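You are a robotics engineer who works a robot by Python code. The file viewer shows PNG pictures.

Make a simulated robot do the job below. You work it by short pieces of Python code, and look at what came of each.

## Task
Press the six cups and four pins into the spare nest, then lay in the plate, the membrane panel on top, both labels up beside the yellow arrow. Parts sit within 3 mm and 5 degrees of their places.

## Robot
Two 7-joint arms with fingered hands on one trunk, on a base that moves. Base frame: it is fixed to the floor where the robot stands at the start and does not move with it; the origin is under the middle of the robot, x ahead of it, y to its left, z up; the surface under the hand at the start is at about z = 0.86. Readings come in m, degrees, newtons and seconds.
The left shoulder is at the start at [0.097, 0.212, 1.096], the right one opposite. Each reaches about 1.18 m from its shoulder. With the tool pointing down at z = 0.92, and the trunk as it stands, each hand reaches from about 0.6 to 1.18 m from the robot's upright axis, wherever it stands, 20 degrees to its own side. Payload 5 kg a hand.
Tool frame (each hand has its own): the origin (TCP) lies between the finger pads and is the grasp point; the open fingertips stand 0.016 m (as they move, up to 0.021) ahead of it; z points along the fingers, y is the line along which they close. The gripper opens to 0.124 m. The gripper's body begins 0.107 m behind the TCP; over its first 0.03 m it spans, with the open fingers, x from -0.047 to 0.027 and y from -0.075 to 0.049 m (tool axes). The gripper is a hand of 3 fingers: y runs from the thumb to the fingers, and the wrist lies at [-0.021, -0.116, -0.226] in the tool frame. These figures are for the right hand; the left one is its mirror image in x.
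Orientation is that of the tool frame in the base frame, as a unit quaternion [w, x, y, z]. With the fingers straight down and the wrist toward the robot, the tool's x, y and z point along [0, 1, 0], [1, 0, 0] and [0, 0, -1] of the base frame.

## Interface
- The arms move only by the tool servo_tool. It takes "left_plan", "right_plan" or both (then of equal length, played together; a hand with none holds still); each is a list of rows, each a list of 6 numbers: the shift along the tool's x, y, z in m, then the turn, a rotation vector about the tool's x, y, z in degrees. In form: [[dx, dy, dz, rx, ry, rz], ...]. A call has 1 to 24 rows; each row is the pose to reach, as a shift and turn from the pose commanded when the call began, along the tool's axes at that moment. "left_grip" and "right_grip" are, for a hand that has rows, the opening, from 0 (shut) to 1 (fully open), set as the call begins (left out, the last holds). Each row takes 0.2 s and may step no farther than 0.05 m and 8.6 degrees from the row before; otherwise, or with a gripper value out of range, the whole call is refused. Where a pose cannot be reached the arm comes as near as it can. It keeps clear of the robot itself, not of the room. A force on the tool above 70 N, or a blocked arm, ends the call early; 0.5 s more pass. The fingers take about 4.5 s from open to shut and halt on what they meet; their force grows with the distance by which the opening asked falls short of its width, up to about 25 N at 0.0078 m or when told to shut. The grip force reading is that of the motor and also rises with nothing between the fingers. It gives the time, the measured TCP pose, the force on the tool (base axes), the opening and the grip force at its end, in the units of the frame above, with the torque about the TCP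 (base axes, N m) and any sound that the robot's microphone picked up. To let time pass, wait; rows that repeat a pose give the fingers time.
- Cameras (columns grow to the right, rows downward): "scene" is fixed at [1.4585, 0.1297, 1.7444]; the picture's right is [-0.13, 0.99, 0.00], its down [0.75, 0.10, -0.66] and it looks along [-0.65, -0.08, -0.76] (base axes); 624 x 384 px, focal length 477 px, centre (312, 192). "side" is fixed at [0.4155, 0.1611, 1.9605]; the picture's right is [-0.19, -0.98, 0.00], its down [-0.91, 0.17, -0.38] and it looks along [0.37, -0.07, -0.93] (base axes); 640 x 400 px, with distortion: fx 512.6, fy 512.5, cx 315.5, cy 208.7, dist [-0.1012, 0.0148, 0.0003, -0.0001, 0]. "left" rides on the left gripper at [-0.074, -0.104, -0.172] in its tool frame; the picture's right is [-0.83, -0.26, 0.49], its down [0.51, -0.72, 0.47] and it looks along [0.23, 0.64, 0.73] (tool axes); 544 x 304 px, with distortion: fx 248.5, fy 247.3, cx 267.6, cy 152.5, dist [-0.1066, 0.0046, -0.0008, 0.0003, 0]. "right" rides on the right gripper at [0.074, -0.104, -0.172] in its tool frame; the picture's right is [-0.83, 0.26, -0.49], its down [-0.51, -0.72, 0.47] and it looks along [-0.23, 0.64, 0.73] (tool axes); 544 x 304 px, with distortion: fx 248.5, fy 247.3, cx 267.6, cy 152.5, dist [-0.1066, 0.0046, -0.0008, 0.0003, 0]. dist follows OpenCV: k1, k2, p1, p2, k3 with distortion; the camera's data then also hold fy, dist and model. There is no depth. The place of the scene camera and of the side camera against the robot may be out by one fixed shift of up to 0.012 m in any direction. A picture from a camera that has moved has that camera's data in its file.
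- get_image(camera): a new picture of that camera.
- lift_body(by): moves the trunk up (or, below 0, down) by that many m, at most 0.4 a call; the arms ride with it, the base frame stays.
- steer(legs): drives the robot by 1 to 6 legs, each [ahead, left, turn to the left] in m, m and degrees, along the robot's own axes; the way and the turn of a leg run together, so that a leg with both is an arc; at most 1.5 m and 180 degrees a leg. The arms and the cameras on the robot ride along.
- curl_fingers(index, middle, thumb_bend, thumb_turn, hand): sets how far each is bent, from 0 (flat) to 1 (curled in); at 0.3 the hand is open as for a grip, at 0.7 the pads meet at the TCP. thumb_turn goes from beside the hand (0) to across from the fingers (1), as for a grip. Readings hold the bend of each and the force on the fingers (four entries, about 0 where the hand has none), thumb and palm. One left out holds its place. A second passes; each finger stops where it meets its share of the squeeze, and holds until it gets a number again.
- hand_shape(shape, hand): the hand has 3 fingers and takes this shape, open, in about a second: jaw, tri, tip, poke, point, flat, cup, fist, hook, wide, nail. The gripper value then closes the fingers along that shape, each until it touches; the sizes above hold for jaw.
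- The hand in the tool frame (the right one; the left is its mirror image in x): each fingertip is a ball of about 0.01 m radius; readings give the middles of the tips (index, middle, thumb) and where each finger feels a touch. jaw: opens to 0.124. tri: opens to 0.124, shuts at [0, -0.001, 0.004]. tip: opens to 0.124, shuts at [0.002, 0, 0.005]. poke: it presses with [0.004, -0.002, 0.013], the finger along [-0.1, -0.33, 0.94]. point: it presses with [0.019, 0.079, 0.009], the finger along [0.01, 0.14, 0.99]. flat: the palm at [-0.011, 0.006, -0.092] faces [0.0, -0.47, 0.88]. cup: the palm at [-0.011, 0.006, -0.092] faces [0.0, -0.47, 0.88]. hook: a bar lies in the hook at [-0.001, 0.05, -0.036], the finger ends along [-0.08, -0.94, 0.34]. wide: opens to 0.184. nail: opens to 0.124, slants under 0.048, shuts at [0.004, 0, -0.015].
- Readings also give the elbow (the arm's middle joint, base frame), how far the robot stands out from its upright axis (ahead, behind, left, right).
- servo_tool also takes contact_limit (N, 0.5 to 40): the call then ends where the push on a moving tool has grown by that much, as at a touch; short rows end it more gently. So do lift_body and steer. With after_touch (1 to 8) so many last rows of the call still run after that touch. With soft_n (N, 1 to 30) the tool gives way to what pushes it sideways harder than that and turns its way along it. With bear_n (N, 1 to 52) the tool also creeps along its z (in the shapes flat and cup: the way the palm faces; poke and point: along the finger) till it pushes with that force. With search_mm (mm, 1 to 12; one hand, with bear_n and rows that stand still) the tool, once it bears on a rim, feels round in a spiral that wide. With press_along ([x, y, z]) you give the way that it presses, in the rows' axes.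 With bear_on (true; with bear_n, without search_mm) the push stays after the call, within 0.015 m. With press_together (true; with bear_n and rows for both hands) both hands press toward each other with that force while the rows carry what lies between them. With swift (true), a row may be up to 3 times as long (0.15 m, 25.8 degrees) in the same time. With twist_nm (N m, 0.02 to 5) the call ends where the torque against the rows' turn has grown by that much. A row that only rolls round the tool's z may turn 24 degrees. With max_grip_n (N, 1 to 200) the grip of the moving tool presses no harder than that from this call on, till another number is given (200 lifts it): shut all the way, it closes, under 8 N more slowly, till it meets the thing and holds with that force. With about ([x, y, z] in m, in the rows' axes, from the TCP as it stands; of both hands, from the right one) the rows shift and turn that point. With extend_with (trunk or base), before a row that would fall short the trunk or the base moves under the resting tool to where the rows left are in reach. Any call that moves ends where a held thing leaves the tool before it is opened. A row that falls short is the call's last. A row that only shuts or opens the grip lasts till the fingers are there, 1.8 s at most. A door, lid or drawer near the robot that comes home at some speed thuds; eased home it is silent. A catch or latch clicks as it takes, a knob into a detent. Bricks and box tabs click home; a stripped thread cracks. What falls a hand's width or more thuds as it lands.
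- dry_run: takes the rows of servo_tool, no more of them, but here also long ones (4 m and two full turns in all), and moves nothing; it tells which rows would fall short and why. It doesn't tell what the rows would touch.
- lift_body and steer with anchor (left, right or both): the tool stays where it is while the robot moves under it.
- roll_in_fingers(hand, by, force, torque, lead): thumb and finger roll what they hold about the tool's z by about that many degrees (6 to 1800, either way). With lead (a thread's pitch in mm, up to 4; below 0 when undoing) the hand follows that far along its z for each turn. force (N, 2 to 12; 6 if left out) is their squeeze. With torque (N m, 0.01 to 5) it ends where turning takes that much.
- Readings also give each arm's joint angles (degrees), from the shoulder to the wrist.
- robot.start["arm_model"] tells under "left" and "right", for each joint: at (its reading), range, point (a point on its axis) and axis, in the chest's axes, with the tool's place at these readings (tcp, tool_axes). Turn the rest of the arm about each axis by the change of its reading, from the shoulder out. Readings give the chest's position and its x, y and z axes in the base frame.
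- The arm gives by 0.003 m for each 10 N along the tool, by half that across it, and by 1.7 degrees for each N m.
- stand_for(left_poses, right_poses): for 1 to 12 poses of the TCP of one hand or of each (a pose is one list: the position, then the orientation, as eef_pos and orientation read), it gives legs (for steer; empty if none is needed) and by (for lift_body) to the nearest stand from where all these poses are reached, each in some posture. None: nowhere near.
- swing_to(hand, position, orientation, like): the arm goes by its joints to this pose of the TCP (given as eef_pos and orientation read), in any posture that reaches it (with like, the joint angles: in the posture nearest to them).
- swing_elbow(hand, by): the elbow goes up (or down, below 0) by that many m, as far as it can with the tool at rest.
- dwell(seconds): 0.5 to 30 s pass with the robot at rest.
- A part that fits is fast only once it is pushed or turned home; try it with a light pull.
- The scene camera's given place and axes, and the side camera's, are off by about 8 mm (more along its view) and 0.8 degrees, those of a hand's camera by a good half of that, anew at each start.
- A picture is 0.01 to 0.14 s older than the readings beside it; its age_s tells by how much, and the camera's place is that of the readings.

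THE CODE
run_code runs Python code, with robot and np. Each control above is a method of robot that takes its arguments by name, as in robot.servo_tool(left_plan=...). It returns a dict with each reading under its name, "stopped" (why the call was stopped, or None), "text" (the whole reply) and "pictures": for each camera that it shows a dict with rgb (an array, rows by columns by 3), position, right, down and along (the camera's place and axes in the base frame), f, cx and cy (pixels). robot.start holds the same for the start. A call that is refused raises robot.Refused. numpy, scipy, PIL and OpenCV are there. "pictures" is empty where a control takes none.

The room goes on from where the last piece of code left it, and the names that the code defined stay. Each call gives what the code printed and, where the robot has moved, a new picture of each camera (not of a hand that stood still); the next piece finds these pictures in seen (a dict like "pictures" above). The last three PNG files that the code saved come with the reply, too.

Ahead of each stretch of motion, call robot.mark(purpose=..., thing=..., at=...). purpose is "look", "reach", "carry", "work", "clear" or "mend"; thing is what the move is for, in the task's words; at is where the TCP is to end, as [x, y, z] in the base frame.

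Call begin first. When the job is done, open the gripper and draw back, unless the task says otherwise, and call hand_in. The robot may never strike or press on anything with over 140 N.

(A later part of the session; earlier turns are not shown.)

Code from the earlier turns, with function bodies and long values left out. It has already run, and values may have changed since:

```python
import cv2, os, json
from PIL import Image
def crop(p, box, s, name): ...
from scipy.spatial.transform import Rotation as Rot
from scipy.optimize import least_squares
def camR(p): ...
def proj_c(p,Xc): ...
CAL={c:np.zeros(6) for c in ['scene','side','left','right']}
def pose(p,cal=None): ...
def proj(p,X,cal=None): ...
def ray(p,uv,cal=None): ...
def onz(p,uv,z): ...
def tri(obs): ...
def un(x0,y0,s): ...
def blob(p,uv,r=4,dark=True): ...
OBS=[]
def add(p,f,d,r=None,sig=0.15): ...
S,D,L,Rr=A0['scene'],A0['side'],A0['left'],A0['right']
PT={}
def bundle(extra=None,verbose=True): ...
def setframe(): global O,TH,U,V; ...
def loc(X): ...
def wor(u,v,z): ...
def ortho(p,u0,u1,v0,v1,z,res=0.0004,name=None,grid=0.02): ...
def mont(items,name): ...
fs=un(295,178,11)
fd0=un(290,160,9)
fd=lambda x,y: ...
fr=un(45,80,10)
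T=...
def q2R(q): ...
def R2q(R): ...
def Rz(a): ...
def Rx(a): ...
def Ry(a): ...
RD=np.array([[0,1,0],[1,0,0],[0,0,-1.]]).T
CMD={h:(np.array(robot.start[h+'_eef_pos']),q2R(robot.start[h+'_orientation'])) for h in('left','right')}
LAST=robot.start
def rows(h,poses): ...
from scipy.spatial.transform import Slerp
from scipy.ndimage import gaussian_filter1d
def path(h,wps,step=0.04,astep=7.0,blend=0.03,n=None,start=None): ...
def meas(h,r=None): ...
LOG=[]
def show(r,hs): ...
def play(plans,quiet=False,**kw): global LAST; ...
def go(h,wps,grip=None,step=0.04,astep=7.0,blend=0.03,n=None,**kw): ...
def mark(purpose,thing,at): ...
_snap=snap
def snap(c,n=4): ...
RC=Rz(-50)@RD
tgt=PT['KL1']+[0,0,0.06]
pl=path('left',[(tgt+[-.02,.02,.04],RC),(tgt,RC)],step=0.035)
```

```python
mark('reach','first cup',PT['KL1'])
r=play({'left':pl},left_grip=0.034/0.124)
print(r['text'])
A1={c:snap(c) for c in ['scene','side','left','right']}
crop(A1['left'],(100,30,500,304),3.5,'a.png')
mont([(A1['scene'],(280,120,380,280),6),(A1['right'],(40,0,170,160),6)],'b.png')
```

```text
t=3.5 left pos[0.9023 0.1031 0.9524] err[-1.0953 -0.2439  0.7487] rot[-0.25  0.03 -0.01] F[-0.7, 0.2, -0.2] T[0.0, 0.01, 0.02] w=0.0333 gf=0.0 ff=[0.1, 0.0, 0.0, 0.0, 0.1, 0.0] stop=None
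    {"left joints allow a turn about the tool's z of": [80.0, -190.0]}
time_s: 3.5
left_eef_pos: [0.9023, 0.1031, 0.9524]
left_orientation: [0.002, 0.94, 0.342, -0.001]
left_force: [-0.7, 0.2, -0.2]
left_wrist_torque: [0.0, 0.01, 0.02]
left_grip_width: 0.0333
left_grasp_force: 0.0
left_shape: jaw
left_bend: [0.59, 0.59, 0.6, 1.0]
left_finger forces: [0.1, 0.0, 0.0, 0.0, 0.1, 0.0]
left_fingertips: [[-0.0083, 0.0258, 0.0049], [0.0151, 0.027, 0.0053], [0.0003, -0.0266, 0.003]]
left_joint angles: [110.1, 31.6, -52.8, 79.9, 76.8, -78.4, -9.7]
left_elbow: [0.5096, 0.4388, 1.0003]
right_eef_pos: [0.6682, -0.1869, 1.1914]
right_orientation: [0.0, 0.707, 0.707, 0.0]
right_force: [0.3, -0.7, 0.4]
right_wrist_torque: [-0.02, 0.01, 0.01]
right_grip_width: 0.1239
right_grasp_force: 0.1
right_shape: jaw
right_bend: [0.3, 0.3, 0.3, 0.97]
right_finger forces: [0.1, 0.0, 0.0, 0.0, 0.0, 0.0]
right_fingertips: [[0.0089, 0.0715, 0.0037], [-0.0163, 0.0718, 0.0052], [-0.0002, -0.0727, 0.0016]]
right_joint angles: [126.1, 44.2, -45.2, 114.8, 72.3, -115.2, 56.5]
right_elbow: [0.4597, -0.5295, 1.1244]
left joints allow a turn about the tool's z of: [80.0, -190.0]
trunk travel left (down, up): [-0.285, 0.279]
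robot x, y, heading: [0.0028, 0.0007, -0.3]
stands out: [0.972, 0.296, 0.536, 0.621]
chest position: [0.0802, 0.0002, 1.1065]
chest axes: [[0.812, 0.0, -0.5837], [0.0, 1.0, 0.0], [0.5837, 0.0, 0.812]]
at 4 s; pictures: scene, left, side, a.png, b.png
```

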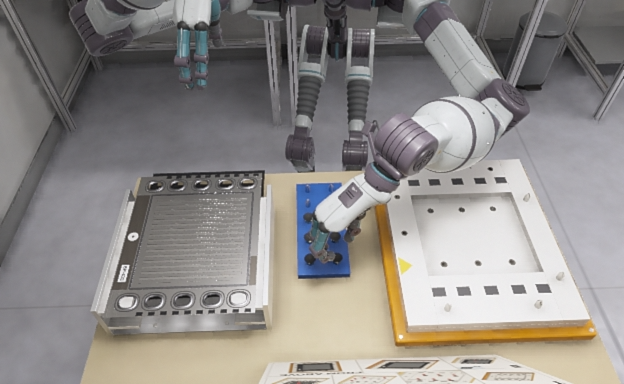

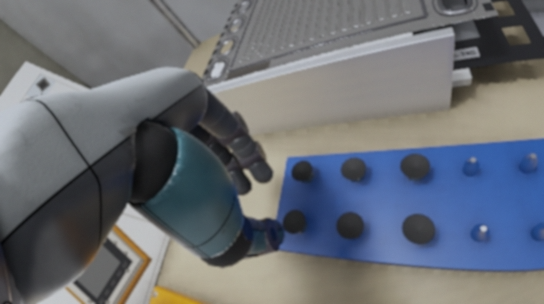

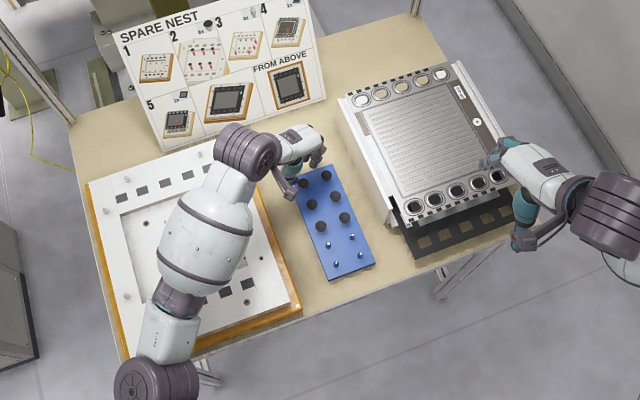

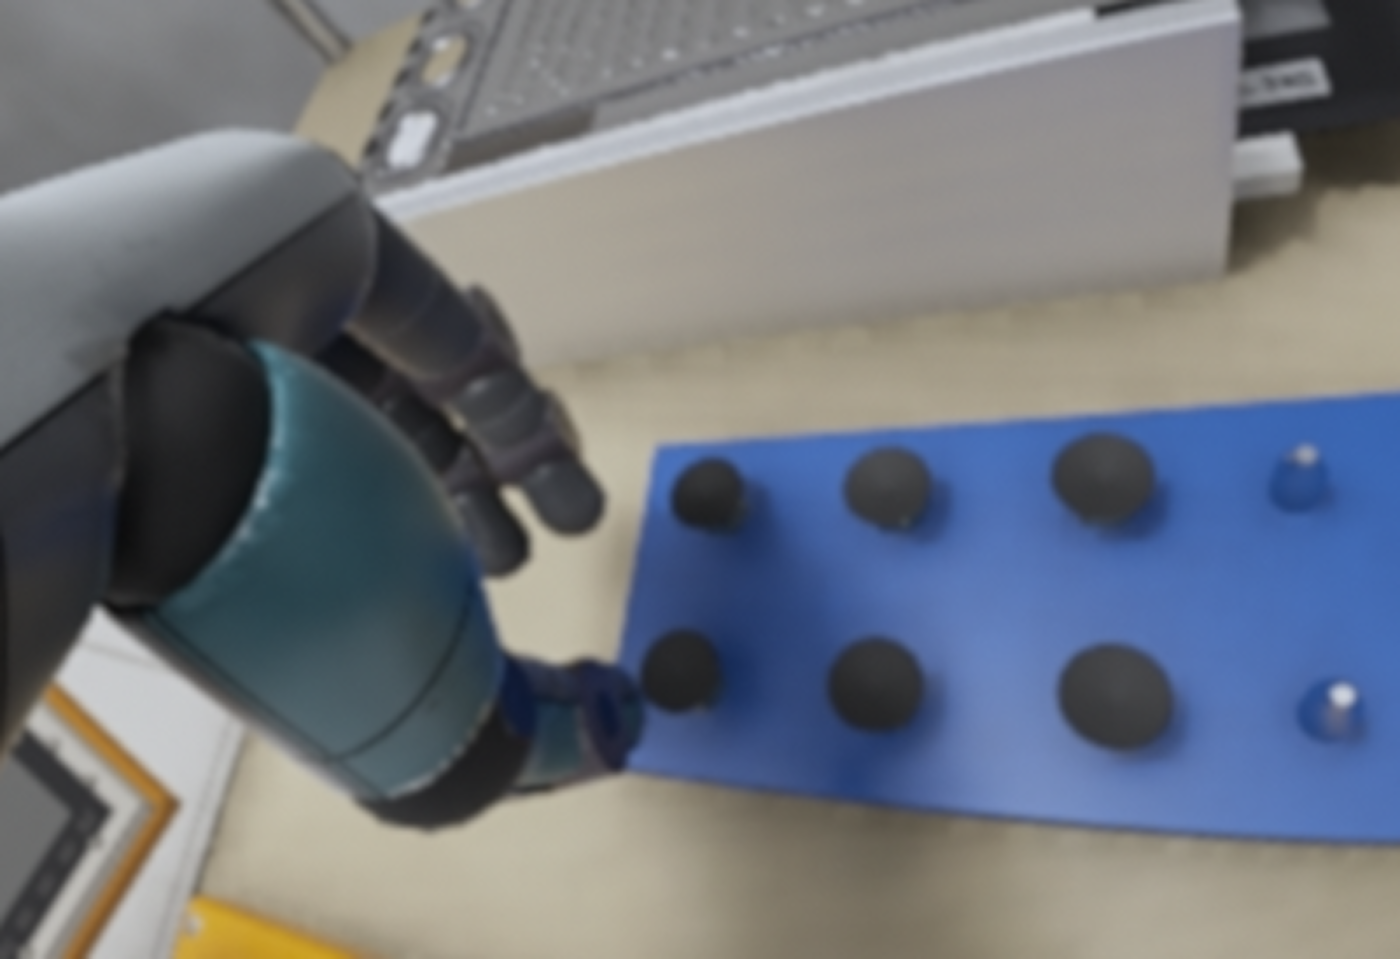

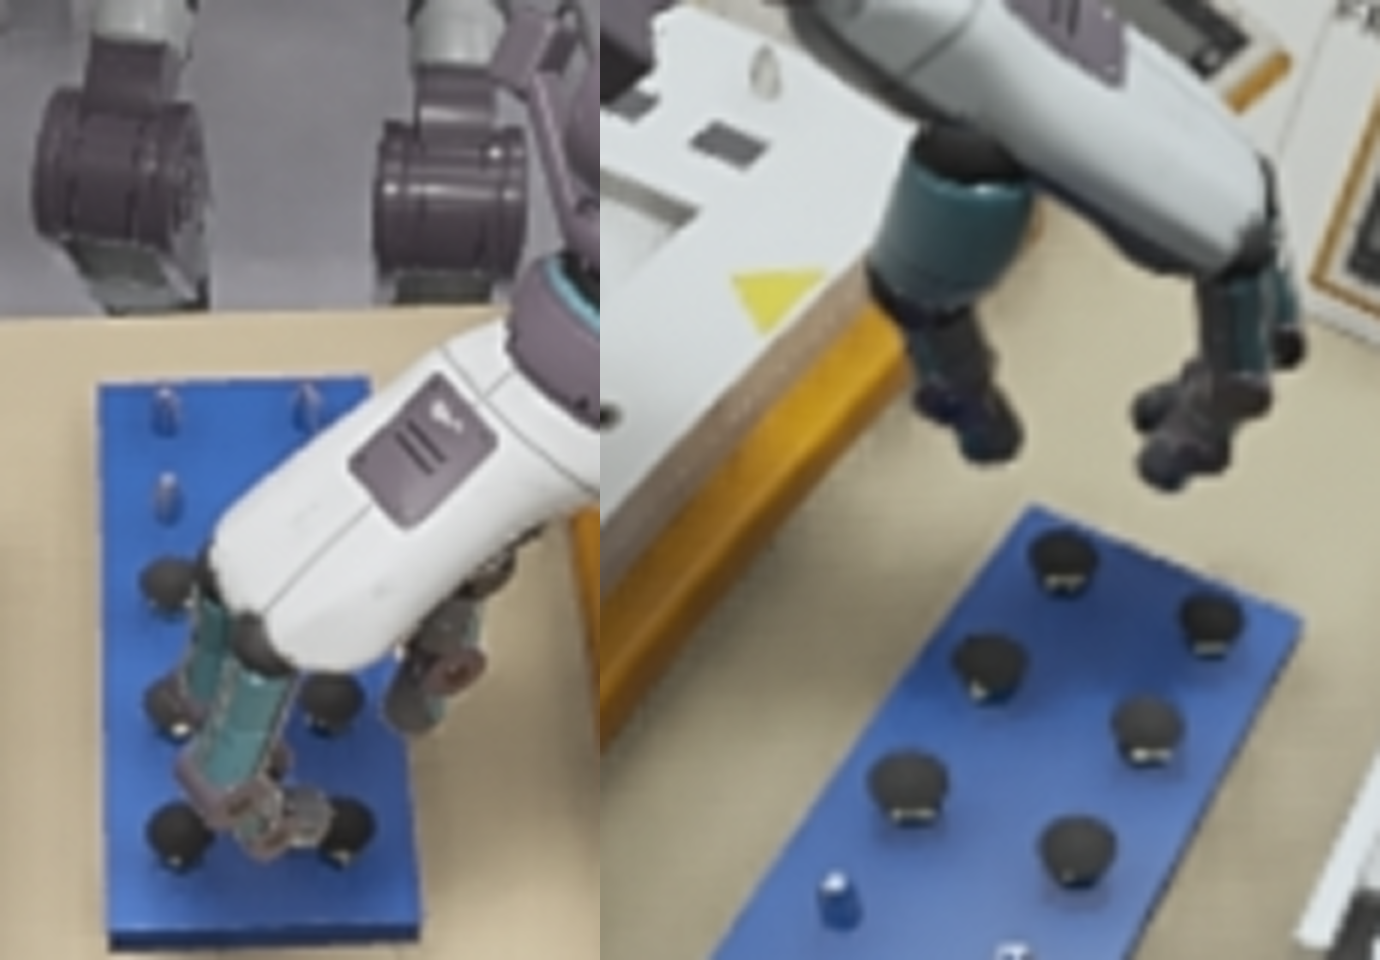

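```python
FIX=[]  # (pic, X, uv, sig)
def tipsw(h,r=None):
    r=r or LAST; p,R=meas(h,r); return p+np.array(r[h+'_fingertips'])@R.T
tw=tipsw('left')
f=un(100,30,3.5); L1=A1['left']
add(L1,f,dict(KR1=(708,492),KR2=(887,486),KR3=(1103,477),KL1=(681,670),KL2=(875,684),KL3=(1115,695)),None,0.3)
add(L1,f,dict(QR1=(1305,454),QL1=(1343,694),Tfr=(656,445)),None,0.5)
FIX+=[(L1,tw[0],f(571,500),1.0),(L1,tw[1],f(497,542),1.0)]
f=un(40,0,6)
FIX+=[(A1['right'],tw[2],f(391,432),.7),(A1['right'],tw[0],f(566,462),.7),(A1['right'],tw[1],f(558,408),1)]
f=un(280,120,6)
FIX+=[(A1['scene'],tw[2],f(412,705),.7),(A1['scene'],tw[1],f(305,815),.7)]
def extra(P,cal): return np.concatenate([(proj(p,X,cal[p['cam']])[0]-uv)/s for p,X,uv,s in FIX])
old=dict(PT)
bundle(extra,False); setframe()
for c in CAL: print(c,CAL[c][:3],np.degrees(CAL[c][3:]))
print(extra(PT,CAL))
for k in ['KL1','KR3','Tfl','CF1','CN3','SF3','SN3','HN3','Mnl']: print(k,PT[k],PT[k]-old[k],loc(PT[k]))
print([ (o[1],np.round(proj(o[0],PT[o[1]])[0]-o[2],2)) for o in OBS if o[0] is L1])
def over(p,box,s,balls=(),circles=(),pts=(),lines=()):
    x0,y0,x1,y1=[int(b) for b in box]; x0=max(x0,0);y0=max(y0,0)
    im=cv2.resize(np.ascontiguousarray(p['rgb'][y0:y1,x0:x1]),None,fx=s,fy=s,interpolation=cv2.INTER_CUBIC)
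    g=lambda X:(proj(p,X)-[x0,y0]+.5)*s-.5
    a=np.linspace(0,2*np.pi,25)[:,None]
    def dots(X,col):
        for q in g(X): cv2.circle(im,(int(round(q[0])),int(round(q[1]))),1,col,-1)
    for X,r in balls:
        d=X-pose(p)[0]; d/=np.linalg.norm(d); e1=np.cross(d,[0.1,0.2,1]);e1/=np.linalg.norm(e1);e2=np.cross(d,e1)
        dots(X+r*(np.cos(a)*e1+np.sin(a)*e2),(255,255,0))
    for X,r in circles: dots(X+r*(np.cos(a)*[1,0,0]+np.sin(a)*[0,1,0]),(255,0,0))
    for X in pts: dots(X,(0,255,0))
    for X0,X1 in lines: dots(np.linspace(X0,X1,40),(255,0,255))
    return im
def savem(ims,name):
    H=max(i.shape[0] for i in ims)
    Image.fromarray(np.hstack([np.pad(i,((0,H-i.shape[0]),(0,0),(0,0))) for i in ims])).save(name)
def around(p,X,r): c=proj(p,X)[0]; return (c[0]-r,c[1]-r,c[0]+r,c[1]+r)
B=[(t,.01) for t in tw]; C=[(PT[k],.012) for k in PT if k[0]=='K']
savem([over(L1,(220,140,380,270),7,B,C)],'a.png')
savem([over(A1[c],around(A1[c],tw.mean(0),30),8,B,C) for c in('scene','side','right')],'b.png')
```

```text
scene [ 0.0072 -0.0001  0.011 ] [-0.02   -0.7628 -0.1413]
side [-0.002   0.0081  0.0166] [-0.376  -0.1878  0.3979]
left [0.0015 0.0036 0.0066] [-0.1552  0.3252 -0.0855]
right [ 0.0047  0.0013 -0.0071] [-0.5073 -0.2737  0.5296]
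[ 0.027   0.683  -0.0904  0.1095  0.7668 -0.0116 -0.8235  0.1548  0.1347  1.0153 -0.4959  0.0032 -0.9969 -0.7246]
KL1 [0.8977 0.1034 0.8918] [-0.0057  0.0001  0.0002] [ 0.0394 -0.2904  0.8918]
KR3 [0.7991 0.0299 0.8914] [-0.0049  0.0012  0.0003] [-0.0702 -0.346   0.8914]
Tfl [0.9227 0.134  0.8747] [-0.0057 -0.      0.0007] [ 0.0693 -0.2645  0.8747]
CF1 [0.8909 0.3227 0.8996] [-0.0048 -0.0013  0.0004] [ 0.0701 -0.0732  0.8996]
CN3 [0.7285 0.4369 0.8996] [-0.0031 -0.0018  0.0004] [-0.0704  0.0671  0.8996]
SF3 [0.9487 0.4069 0.9152] [-0.005  -0.0022  0.0003] [ 0.1415 -0.      0.9152]
SN3 [0.6699 0.3587 0.9152] [-0.0028 -0.001   0.0003] [-0.1415  0.      0.9152]
HN3 [ 0.7886 -0.2093  0.9535] [-0.0054  0.0032  0.0002] [-0.1214 -0.5799  0.9535]
Mnl [ 0.674  -0.0968  0.8959] [-0.0041  0.0024  0.0005] [-0.2151 -0.4496  0.8959]
[('KR1', array([-0.04,  0.02])), ('KR2', array([ 0.05, -0.05])), ('KR3', array([-0.  , -0.03])), ('KL1', array([-0.14,  0.07])), ('KL2', array([ 0.02, -0.03])), ('KL3', array([-0.03,  0.04])), ('QR1', array([ 0.01, -0.32])), ('QL1', array([-0.1 , -0.22])), ('Tfr', array([0.6 , 0.33]))]
at 4 s; pictures: a.png, b.png
```

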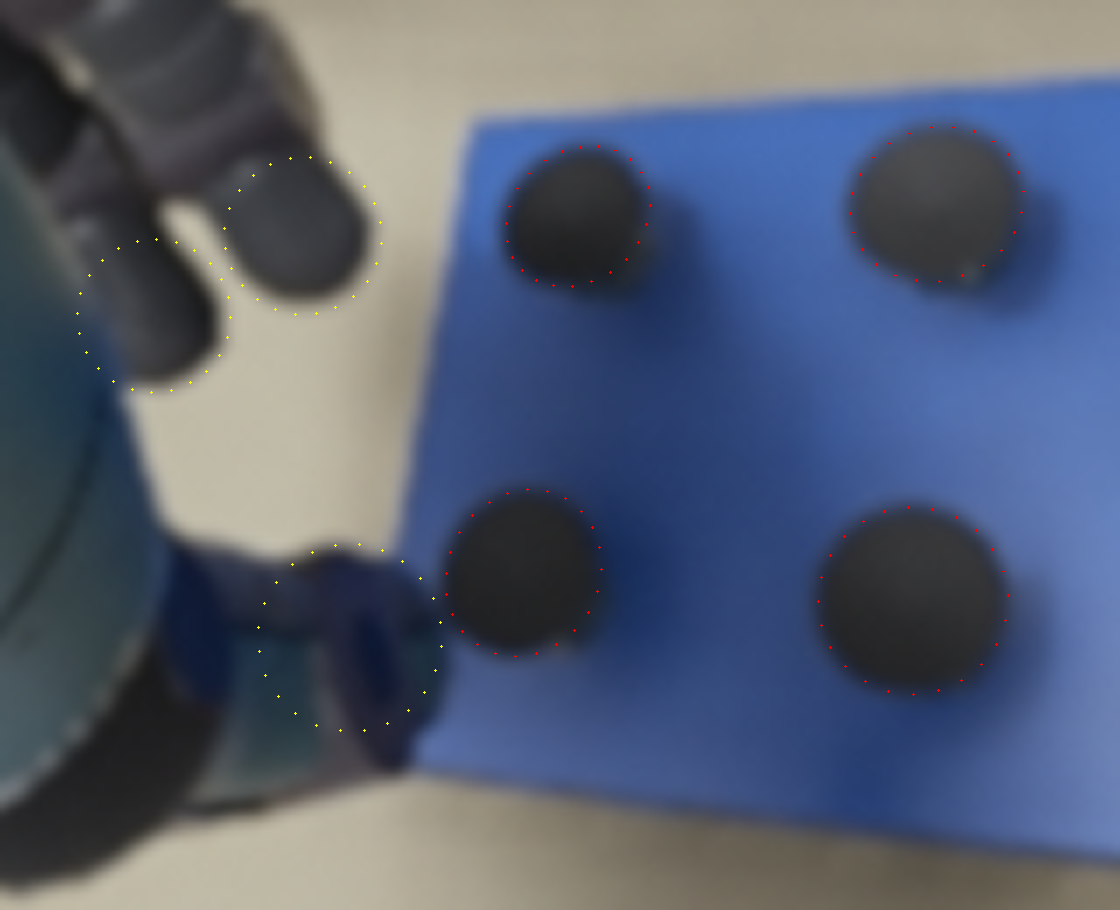

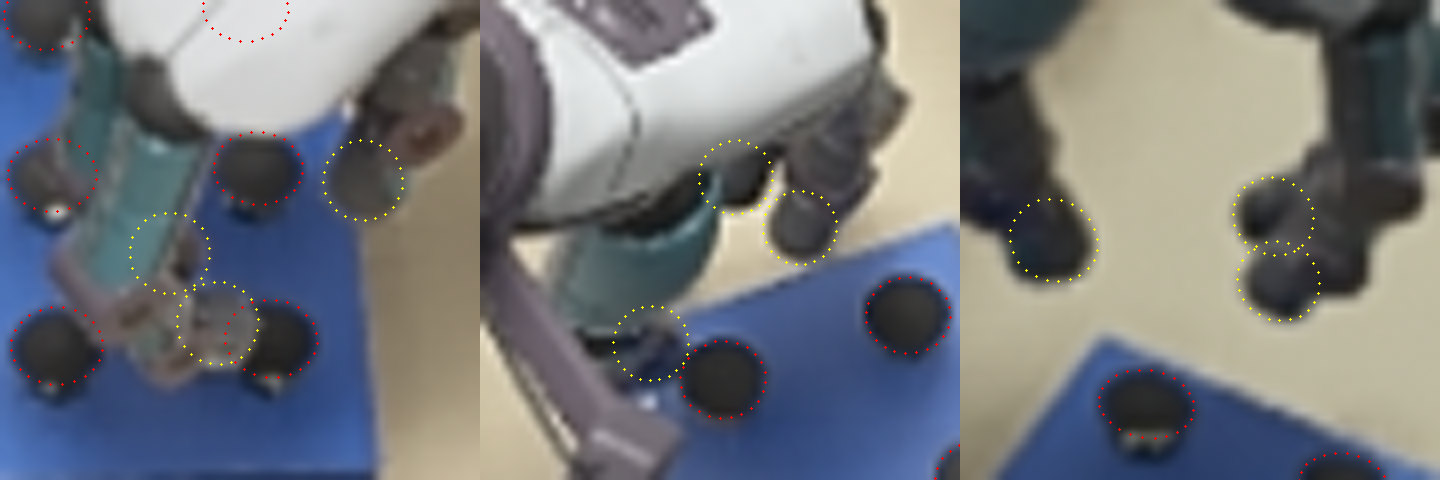

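```python
OFFC=np.array([0.0034,0.0016,0.001])
g=PT['KL1']-RC@OFFC
mark('reach','first cup',g)
r=go('left',[(g+[0,0,.025],RC),(g,RC)],step=0.014,blend=0.015)
print(r['left_elbow'])
L2=snap('left')
savem([over(L2,(200,120,380,270),6,[(t,.01) for t in tipsw('left')],[(PT[k],.012) for k in PT if k[0]=='K'])],'a.png')
```

```text
t=5.4 left pos[0.8931 0.1042 0.8938] err[-0.9266  1.7107  0.9614] rot[-0.11 -0.04  0.13] F[-0.8, 0.0, 0.1] T[0.05, 0.0, 0.01] w=0.0333 gf=0.1 ff=[0.0, 0.1, 0.0, 0.1, 0.1, 0.1] stop=None
    {"left joints allow a turn about the tool's z of": [100.0, -200.0]}
[0.4954, 0.4457, 0.9686]
at 5 s; pictures: scene, left, side, a.png
```

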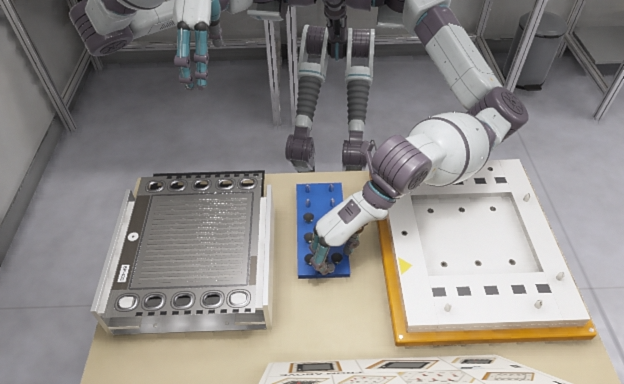

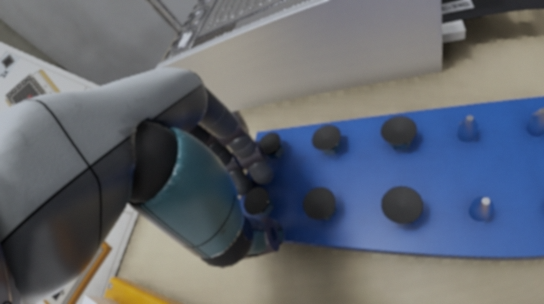

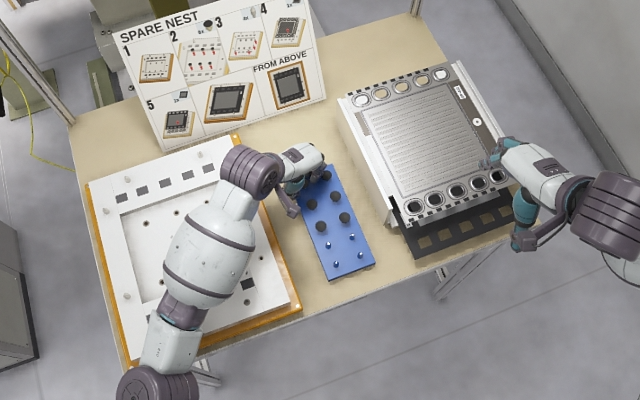

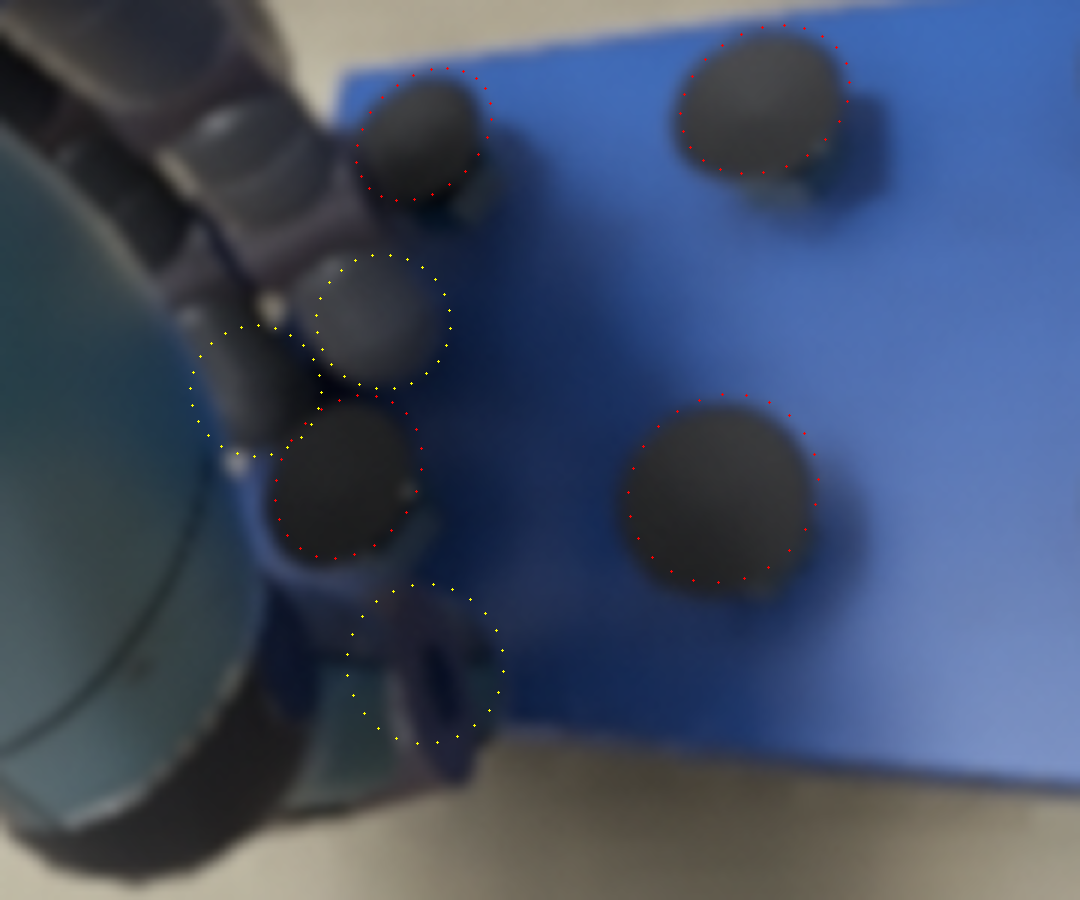

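```python
from scipy.ndimage import map_coordinates
# hand-eye (nominal), averaged over pictures
print(L2['position'],meas('left')[0], meas('left')[1].T@(L2['position']-meas('left')[0]), L1['tcp'][1].T@(L1['position']-L1['tcp'][0]))
print(meas('left')[1].T@camR(L2)); print(L1['tcp'][1].T@camR(L1))
def rimfit(p,X,rad=.012,arc=125,sr=4,it=3,mask=None):
    """image position of the centre of a dark cup's top rim"""
    im=p['f32'][...,2]
    a=np.linspace(0,2*np.pi,60,endpoint=False)[:,None]
    q=proj(p,X+rad*(np.cos(a)*[1,0,0]+np.sin(a)*[0,1,0])); c=proj(p,X)[0]
    dn=proj(p,X-[0,0,.01])[0]-c; dn/=np.linalg.norm(dn)
    t=np.roll(q,-1,0)-np.roll(q,1,0); n=np.c_[t[:,1],-t[:,0]]; n/=np.linalg.norm(n,axis=1)[:,None]; n*=np.sign(((q-c)*n).sum(1))[:,None]
    k=(n@-dn)>np.cos(np.radians(arc)); q=q[k];n=n[k]; sh=np.zeros(2)
    for i in range(it):
        s=np.arange(-sr,sr+.01,.1) if i==0 else np.arange(-2,2.01,.1)
        P=q[:,None]+sh+s[None,:,None]*n[:,None]
        v=map_coordinates(im,[P[...,1],P[...,0]],order=3,mode='nearest'); gr=gaussian_filter1d(v,5,axis=1,order=1,mode='nearest')
        d=s[gr.argmax(1)]; w=np.clip(gr.max(1),0,None); w=np.clip(w/np.median(w),0,1)
        sol=least_squares(lambda x:np.r_[w*(n@x[:2]+x[2]-d),x[2]*1.5],np.zeros(3),loss='cauchy',f_scale=.3)
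        sh+=sol.x[:2]
    return c+sh,sol.x[2],np.sqrt(np.median(sol.fun**2))
for p in (L1,L2):
    for k in ['KL1','KL2','KL3','KR1','KR2','KR3']:
        uv,dr,e=rimfit(p,PT[k]); print(k,uv,uv-proj(p,PT[k])[0],round(dr,2),round(e,2))
```

```text
[0.77   0.1375 1.0659] [0.8931 0.1042 0.8938] [-0.0728 -0.1045 -0.1722] [-0.0739 -0.1036 -0.1712]
[[-0.8309  0.5073  0.2288]
 [-0.263  -0.7203  0.6419]
 [ 0.4904  0.4731  0.7319]]
[[-0.8308  0.5055  0.2329]
 [-0.2602 -0.7227  0.6404]
 [ 0.492   0.4714  0.7319]]
KL1 [293.5645 221.0358] [-0.5069 -0.1047] -0.01 0.09
KL2 [349.4528 225.    ] [-0.2127 -0.0386] 0.15 0.05
KL3 [417.9354 228.3067] [-0.2479  0.0488] 0.24 0.04
KR1 [301.2271 170.2582] [-0.6636  0.0249] -0.06 0.04
KR2 [352.7576 168.2024] [-0.3595 -0.252 ] 0.09 0.02
KR3 [414.4308 165.3491] [-0.3528 -0.5521] 0.19 0.1
KL1 [256.0391 200.0162] [-1.2743  1.328 ] 0.5 0.09
KL2 [318.23   202.4272] [-1.4618  1.8862] 0.4 0.09
KL3 [401.2811 204.0777] [-1.032   2.6714] 0.57 0.07
KR1 [268.3788 143.0314] [-1.5895  1.342 ] -0.15 0.13
KR2 [325.5783 137.126 ] [-1.152   1.2927] 0.2 0.08
KR3 [398.0019 129.698 ] [-0.8318  1.2304] 0.41 0.09
at 5 s; pictures: none, as the robot has not moved
```

```python
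def orth(M): u,s,vt=np.linalg.svd(M); return u@vt
HE={'left':(np.array([-0.074,-0.104,-0.172]),orth(np.array([[-0.8306,0.5064,0.2316],[-0.2614,-0.7218,0.6409],[0.4918,0.4717,0.7319]])))}
Mx=np.diag([-1.,1,1]); HE['right']=(Mx@HE['left'][0],Mx@HE['left'][1]@Mx)
def fuse(p,poses):
    t,R=HE[p['cam']]
    if 'raw' not in p: p['raw']=(np.array(p['position']),camR(p))
    ts=[p['raw'][0]]+[a+b@t for a,b in poses]; Rs=[p['raw'][1]]+[b@R for a,b in poses]
    Rm=orth(np.mean(Rs,0)); p['position']=np.mean(ts,0); p['right'],p['down'],p['along']=Rm.T; p['dev']=np.zeros(6)
def pose(p,cal=None,dev=None):
    if cal is None: cal=CAL[p['cam']]
    cal=cal+p.get('dev',0)
    if 'Rc' not in p or p.get('Rk') is not p['right']: p['Rc']=camR(p); p['Rk']=p['right']
    R=p['Rc']; return np.array(p['position'])+R@cal[:3], R@Rot.from_rotvec(cal[3:]).as_matrix()
def tcp_of(p):
    t,R=pose(p,np.zeros(6)); Rt=R@HE[p['cam']][1].T; return t-Rt@HE[p['cam']][0],Rt
fuse(L,[(np.array(robot.start['left_eef_pos']),RD)]); fuse(Rr,[(np.array(robot.start['right_eef_pos']),RD)])
fuse(L1,[L1['tcp'],(tgt,RC)]); fuse(L2,[L2['tcp'],CMD['left']])
FIX=[(Rr if p is A1['right'] else p,X,uv,s) for p,X,uv,s in FIX if p is not L1]
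FIXT=[('left',L1['tips'][0],un(100,30,3.5)(571,500),.7),('left',L1['tips'][1],un(100,30,3.5)(497,542),.7)]
OBS=[o for o in OBS if not(o[0] is L1 and o[1][0]=='K')]
for p in (L1,L2):
    for k in ['KL1','KL2','KL3','KR1','KR2','KR3']: OBS.append((p,k,rimfit(p,PT[k])[0],0.3 if k[2]=='1' else .2))
def projt(h,Xt,cal=None):
    cal=CAL[h] if cal is None else cal; t,R=HE[h]; t=t+R@cal[:3]; R=R@Rot.from_rotvec(cal[3:]).as_matrix()
    return proj_c(L,(np.atleast_2d(Xt)-t)@R)
ZC=[]
def bundle(verbose=False):
    names=sorted({o[1] for o in OBS if sum(q[1]==o[1] for q in OBS)>1})
    for n in names:
        if n not in PT: PT[n]=tri([(o[0],o[2]) for o in OBS if o[1]==n])[0]
    groups={}
    for o in OBS:
        if o[1] in names: groups.setdefault(id(o[0]),[]).append(o)
    pics=[g[0][0] for g in groups.values() if 'dev' in g[0][0]]
    G=[(g[0][0],[names.index(o[1]) for o in g],np.array([o[2] for o in g]),np.array([o[3] for o in g])[:,None]) for g in groups.values()]
    cams=list(CAL); n0=24+6*len(pics)
    x0=np.r_[np.concatenate([CAL[c] for c in cams]),np.concatenate([p['dev'] for p in pics]),np.concatenate([PT[n] for n in names])]
    planes=[[i for i,n in enumerate(names) if n[:2] in grp] for grp in (['SN','SF','PR','PN','Nn','Nf'],['CF','CN'],['Tn','Tf'],['HN','HF'],['KL','KR'],['QL','QR'])]
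    def res(x):
        cal={c:x[6*i:6*i+6] for i,c in enumerate(cams)}; P=x[n0:].reshape(-1,3); r=[]
        for i,p in enumerate(pics): p['dev']=x[24+6*i:30+6*i].copy(); r.append(p['dev']/np.r_[[.0005]*3,[np.radians(.12)]*3])
        for p,ix,uv,sg in G: r.append(((proj(p,P[ix],cal[p['cam']])-uv)/sg).ravel())
        for c in cams: r.append(cal[c]/((1 if c in('scene','side') else .45)*np.r_[.007,.007,.011,[np.radians(.6)]*3]))
        for ix in planes: r.append((P[ix,2]-P[ix,2].mean())/.0002)
        r+= [(proj(p,X,cal[p['cam']])[0]-uv)/s for p,X,uv,s in FIX]+[(projt(h,X,cal[h])[0]-uv)/s for h,X,uv,s in FIXT]
        r+=[[(P[names.index(n),2]-z)/s] for n,z,s in ZC]
        return np.concatenate(r)
    s=least_squares(res,x0,x_scale=0.001,loss='soft_l1',f_scale=2,max_nfev=25); res(s.x)
    for i,c in enumerate(cams): CAL[c]=s.x[6*i:6*i+6]
    old=dict(PT); PT.update(dict(zip(names,s.x[n0:].reshape(-1,3)))); setframe()
    print('rms',np.sqrt(np.mean(s.fun**2)))
    for c in cams: print(c,CAL[c][:3],np.degrees(CAL[c][3:]))
    for k in ['KL1','KR3','Tfl','CF1','CN3','SF3','SN3','HN3','Mnl']: print(k,PT[k],PT[k]-old[k],loc(PT[k]))
bundle()
def snap(c,n=4):
    p=_snap(c,n); p['cam']=c
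    if c in('left','right'):
        p['tcp']=meas(c); p['tips']=np.array(LAST[c+'_fingertips']); p['cmd']=CMD[c]; fuse(p,[p['tcp'],CMD[c]])
    return p
t,R=tcp_of(L2); print('tcp',t,t-CMD['left'][0],'cup in tool',R.T@(PT['KL1']-t))
t,R=tcp_of(L1); print('tcp',t,t-tgt)
```

```text
rms 0.4304464794814855
scene [0.008  0.0004 0.0125] [-0.0128 -0.7929 -0.1673]
side [-0.0022  0.0087  0.0186] [-0.3362 -0.1937  0.3606]
left [0.0019 0.0038 0.0071] [-0.1871  0.2505 -0.1521]
right [ 0.0039  0.0015 -0.0062] [-0.42   -0.1611  0.3989]
KL1 [0.898  0.1037 0.8918] [ 0.0003  0.0002 -0.0001] [ 0.0395 -0.29    0.8918]
KR3 [0.7995 0.0301 0.8918] [0.0004 0.0002 0.0004] [-0.0701 -0.3456  0.8918]
Tfl [0.9229 0.1343 0.8747] [ 0.0002  0.0002 -0.0001] [ 0.0693 -0.2641  0.8747]
CF1 [0.8909 0.3226 0.8995] [ 0.0001 -0.0001 -0.0001] [ 0.07   -0.0731  0.8995]
CN3 [0.7287 0.4366 0.8995] [ 0.0002 -0.0004 -0.0001] [-0.0703  0.067   0.8995]
SF3 [0.9486 0.4067 0.9151] [-0.0001 -0.0002 -0.0001] [ 0.1413 -0.      0.9151]
SN3 [0.6702 0.3585 0.9151] [ 0.0003 -0.0003 -0.0001] [-0.1413  0.      0.9151]
HN3 [ 0.7892 -0.2086  0.9534] [ 0.0006  0.0007 -0.0001] [-0.1211 -0.579   0.9534]
Mnl [ 0.6747 -0.0964  0.8958] [ 0.0006  0.0005 -0.0001] [-0.2148 -0.4488  0.8958]
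tcp [0.8933 0.1032 0.8938] [-0.0007  0.0007  0.0009] cup in tool [0.0038 0.0026 0.002 ]
tcp [0.9028 0.1031 0.9516] [-0.0006 -0.0002 -0.0001]
at 5 s; pictures: none, as the robot has not moved
```

```python
def hold(h,n=1,**kw): return play({h:[CMD[h]]*n},**kw)
r=hold('left',1,left_grip=0.0,max_grip_n=15)
print(r['left_fingertips'],r['left_bend'])
L3=snap('left'); R3=snap('right')
def view(p,r=45,s=7,X=None,**kw): return over(p,around(p,meas('left')[0] if X is None else X,r),s,**kw)
savem([view(L3),view(R3,30,10)],'a.png')
```

```text
t=7.1 left pos[0.8934 0.1035 0.8926] err[-0.6266  1.0107 -0.2386] rot[-0.15  0.07  0.13] F[-1.5, 1.3, 0.3] T[0.04, 0.03, -0.01] w=0.0133 gf=10.8 ff=[4.4, 3.8, 0.0, 0.0, 9.2, 0.1] stop=None
    {'left_mean force': [-0.13, 0.34, 0.04], 'left_touch': [[-0.0041, 0.009, 0.0], [0.0119, 0.0084, -0.0005], [0.0008, -0.0115, 0.0004]], 'right_mean force': [0.02, -0.2, 0.02], "left joints allow a turn about the tool's z of": [100.0, -200.0]}
[[-0.0086, 0.013, 0.0049], [0.0161, 0.0145, 0.0046], [-0.0012, -0.0189, 0.0031]] [0.69, 0.67, 0.64, 1.0]
at 7 s; pictures: scene, left, side, a.png
```

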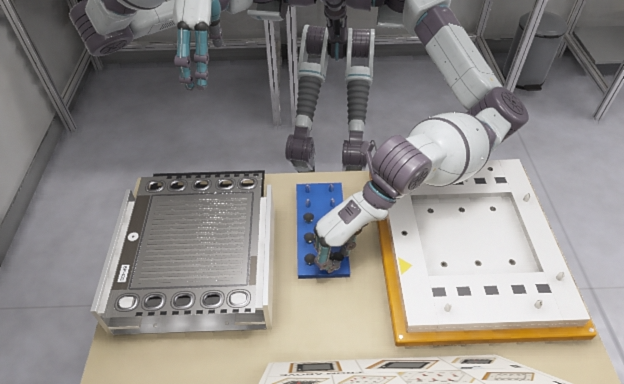

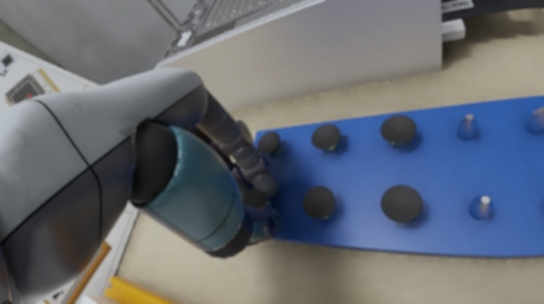

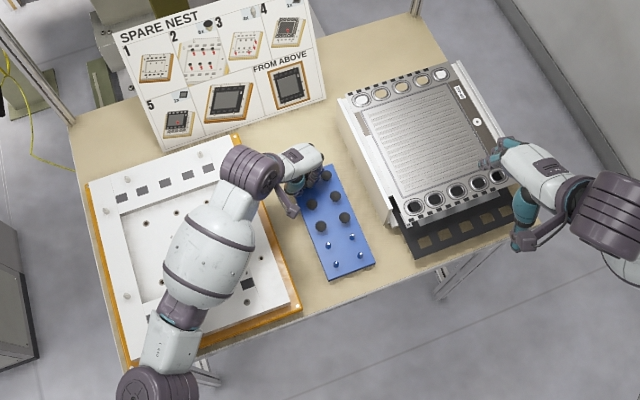

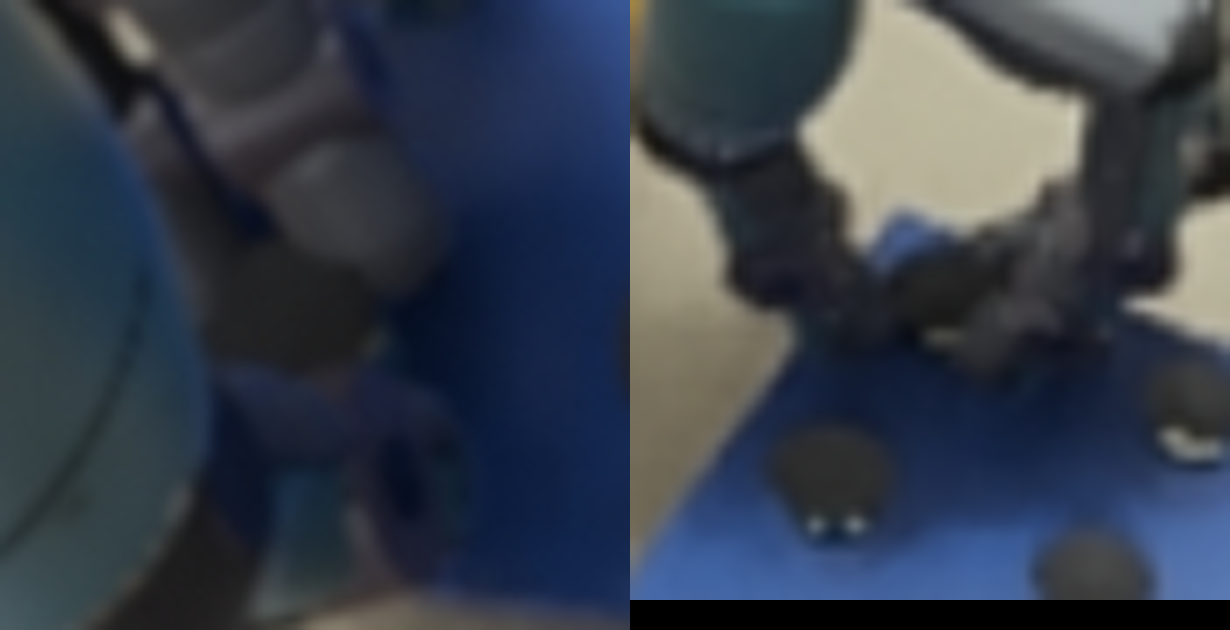

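```python
mark('carry','first cup',PT['CF1']+[0,0,.017])
p0=CMD['left'][0].copy()
r=play({'left':[(p0+[0,0,z],RC) for z in (.003,.009,.018,.032,.048,.058)]})
print(r['left_fingertips'],r['left_elbow'])
L4=snap('left'); R4=snap('right'); S4=snap('scene')
savem([view(L4,45,5),view(R4,25,10),view(S4,25,10)],'a.png')
```

```text
t=8.8 left pos[0.8937 0.1018 0.9508] err[-0.3266 -0.6893 -0.0386] rot[-0.25  0.03  0.13] F[0.1, -1.0, 0.3] T[-0.01, -0.02, 0.01] w=0.0127 gf=10.6 ff=[6.4, 6.3, 0.0, 0.0, 9.8, 0.1] stop=None
    {'left_touch': [[-0.0028, 0.009, 0.0019], [0.0123, 0.0083, 0.0012], [0.0011, -0.0107, 0.0017]], "left joints allow a turn about the tool's z of": [90.0, -190.0]}
[[-0.0079, 0.0118, 0.0034], [0.0159, 0.014, 0.0043], [-0.0012, -0.0187, 0.0039]] [0.5091, 0.4426, 0.9986]
at 9 s; pictures: scene, left, side, a.png
```

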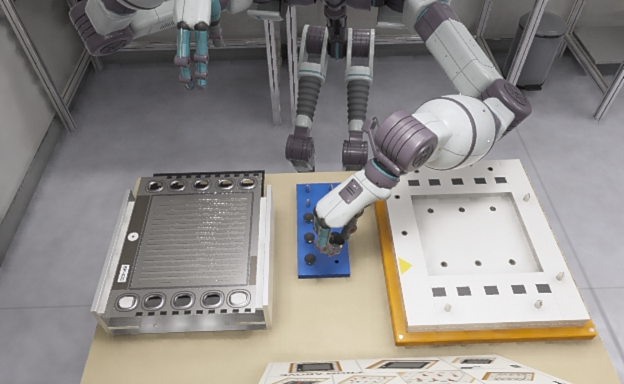

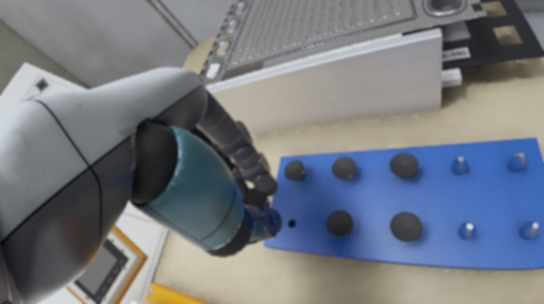

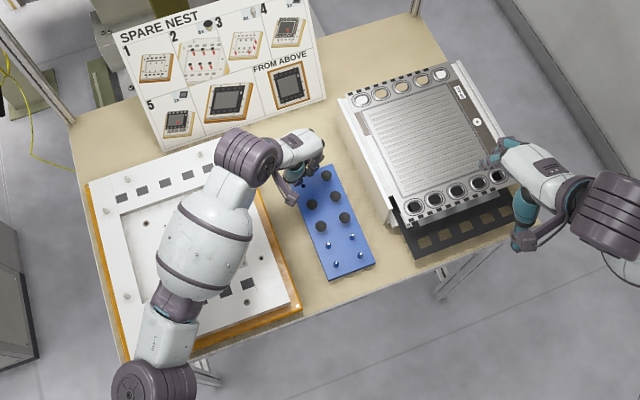

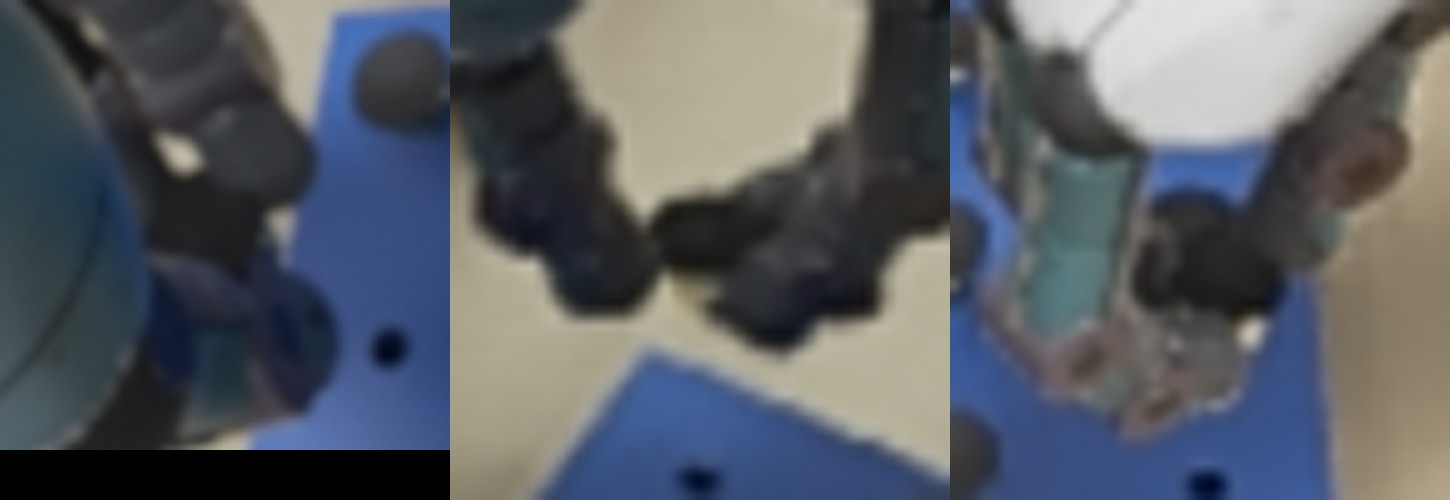

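```python
def circ3(P):
    P=np.array(P); a,b=P[1]-P[0],P[2]-P[0]; n=np.cross(a,b)
    c=P[0]+(np.cross(n,a)*(b@b)+np.cross(b,n)*(a@a))/(2*n@n); return c,np.linalg.norm(c-P[0]),n/np.linalg.norm(n)
print(circ3(LAST['left_touch']),circ3(LOG[-2]['left_touch']))
def locate(p,obs,verbose=True):
    X=np.array([o[0] for o in obs]);uv=np.array([o[1] for o in obs])
    def res(x):
        p['dev']=x; return np.r_[((proj(p,X)-uv)/.25).ravel(),x/np.r_[[.0007]*3,[np.radians(.15)]*3]]
    s=least_squares(res,np.zeros(6),x_scale=.001,loss='soft_l1',f_scale=2); res(s.x); t,R=tcp_of(p)
    if verbose: print('located',t,'minus cmd',(t-p['cmd'][0])*1000,'minus read',(t-p['tcp'][0])*1000,'res px',np.round(np.linalg.norm(proj(p,X)-uv,axis=1),2))
    return t,R
t3,Rt3=locate(L3,[(PT[k],rimfit(L3,PT[k])[0]) for k in ['KL2','KL3','KR2','KR3']])
print('cup in tool at grip',Rt3.T@(PT['KL1']-t3))
t4,Rt4=locate(L4,[(PT[k],rimfit(L4,PT[k])[0]) for k in ['KL2','KL3','KR1','KR2','KR3']])
h=PT['KL1']*[1,1,0]+[0,0,.8747]; print('tray hole',onz(L4,blob(L4,proj(L4,h)[0],7),.8747),h)
ct=t4+Rt4@[.004,.0007,.0015]
C=[(ct,.012),(ct-[0,0,.017],.007),(ct-[0,0,.025],.004)]
R4=snap('right',12);S4=snap('scene',12)
savem([view(R4,22,15,X=ct-[0,0,.01],circles=C),view(S4,22,15,X=ct-[0,0,.01],circles=C)],'a.png')
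savem([view(L4,30,12,X=ct-[0,0,.01],circles=C)],'b.png')
```

```text
(array([0.0044, 0.0002, 0.0016]), np.float64(0.011361497920938868), array([-0.0463,  0.001 , -0.9989])) (array([ 0.0036, -0.    , -0.    ]), np.float64(0.011834979338569366), array([-0.0322, -0.0272, -0.9991]))
located [0.8931 0.1037 0.8929] minus cmd [-0.943   1.2358  0.1025] minus read [-0.3164  0.2252  0.3411] res px [0.09 0.03 0.07 0.08]
cup in tool at grip [0.0037 0.0032 0.0011]
located [0.8934 0.1028 0.9511] minus cmd [-0.6318  0.341   0.2247] minus read [-0.3052  1.0303  0.2633] res px [0.17 0.04 0.16 0.05 0.11]
tray hole [0.8988 0.1037 0.8747] [0.898  0.1037 0.8747]
at 9 s; pictures: a.png, b.png
```

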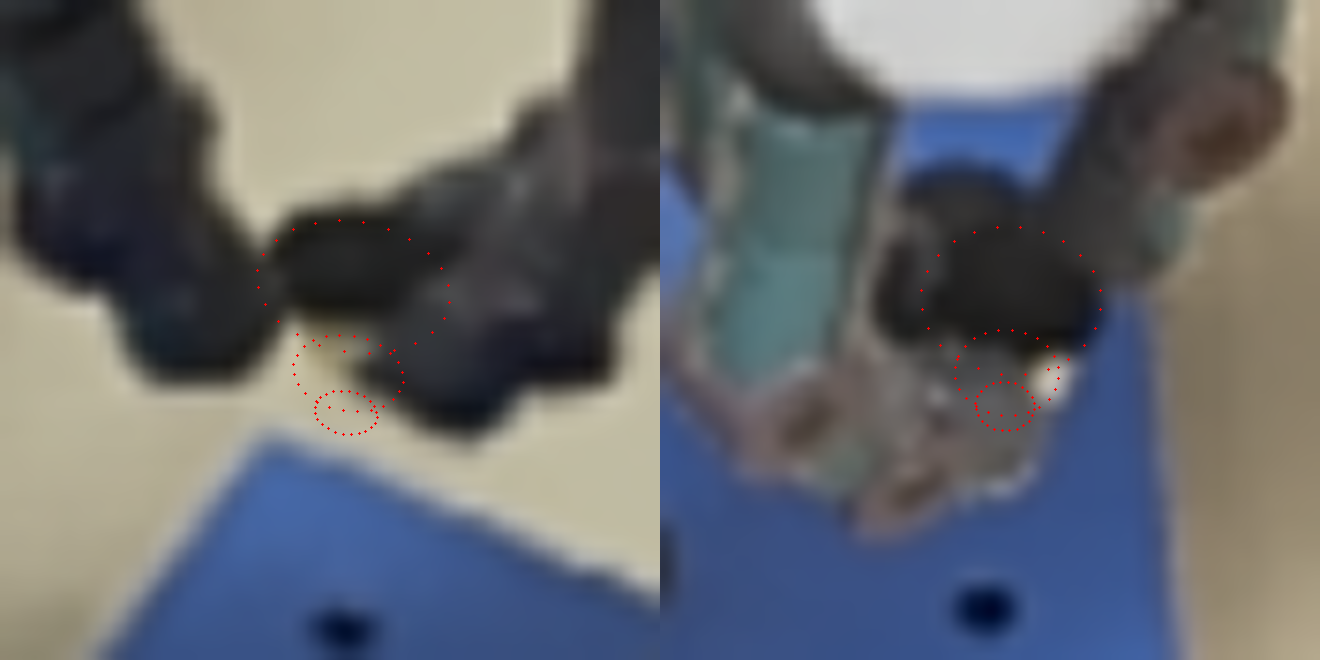

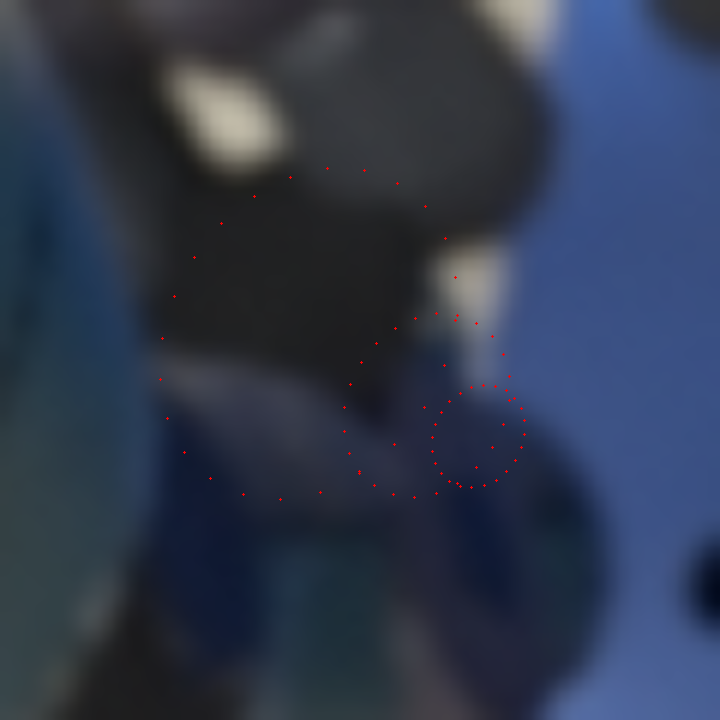

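```python
def gam(p,g=0.55):
    q=dict(p); q['rgb']=np.clip(255*(p['f32']/255)**g*1.15-20,0,255).astype(np.uint8); return q
D4=snap('side',12); L4b=snap('left',12); L4['f32']=L4b['f32']
X=ct-[0,0,.01]
df=dict(R4); df['rgb']=np.clip(128+3*(R4['f32']-A1['right']['f32']),0,255).astype(np.uint8)
savem([view(gam(R4),16,15,X=X),view(df,16,15,X=X),view(gam(R4),16,15,X=PT['KL2']-[0,0,.01])],'a.png')
savem([view(gam(S4),16,15,X=X),view(gam(A1['scene']),16,15,X=X),view(gam(D4),16,15,X=X)],'b.png')
savem([view(gam(L4),30,12,X=X),over(gam(L3),around(L4,X,30),12)],'c.png')
```

```text
at 9 s; pictures: a.png, b.png, c.png
```

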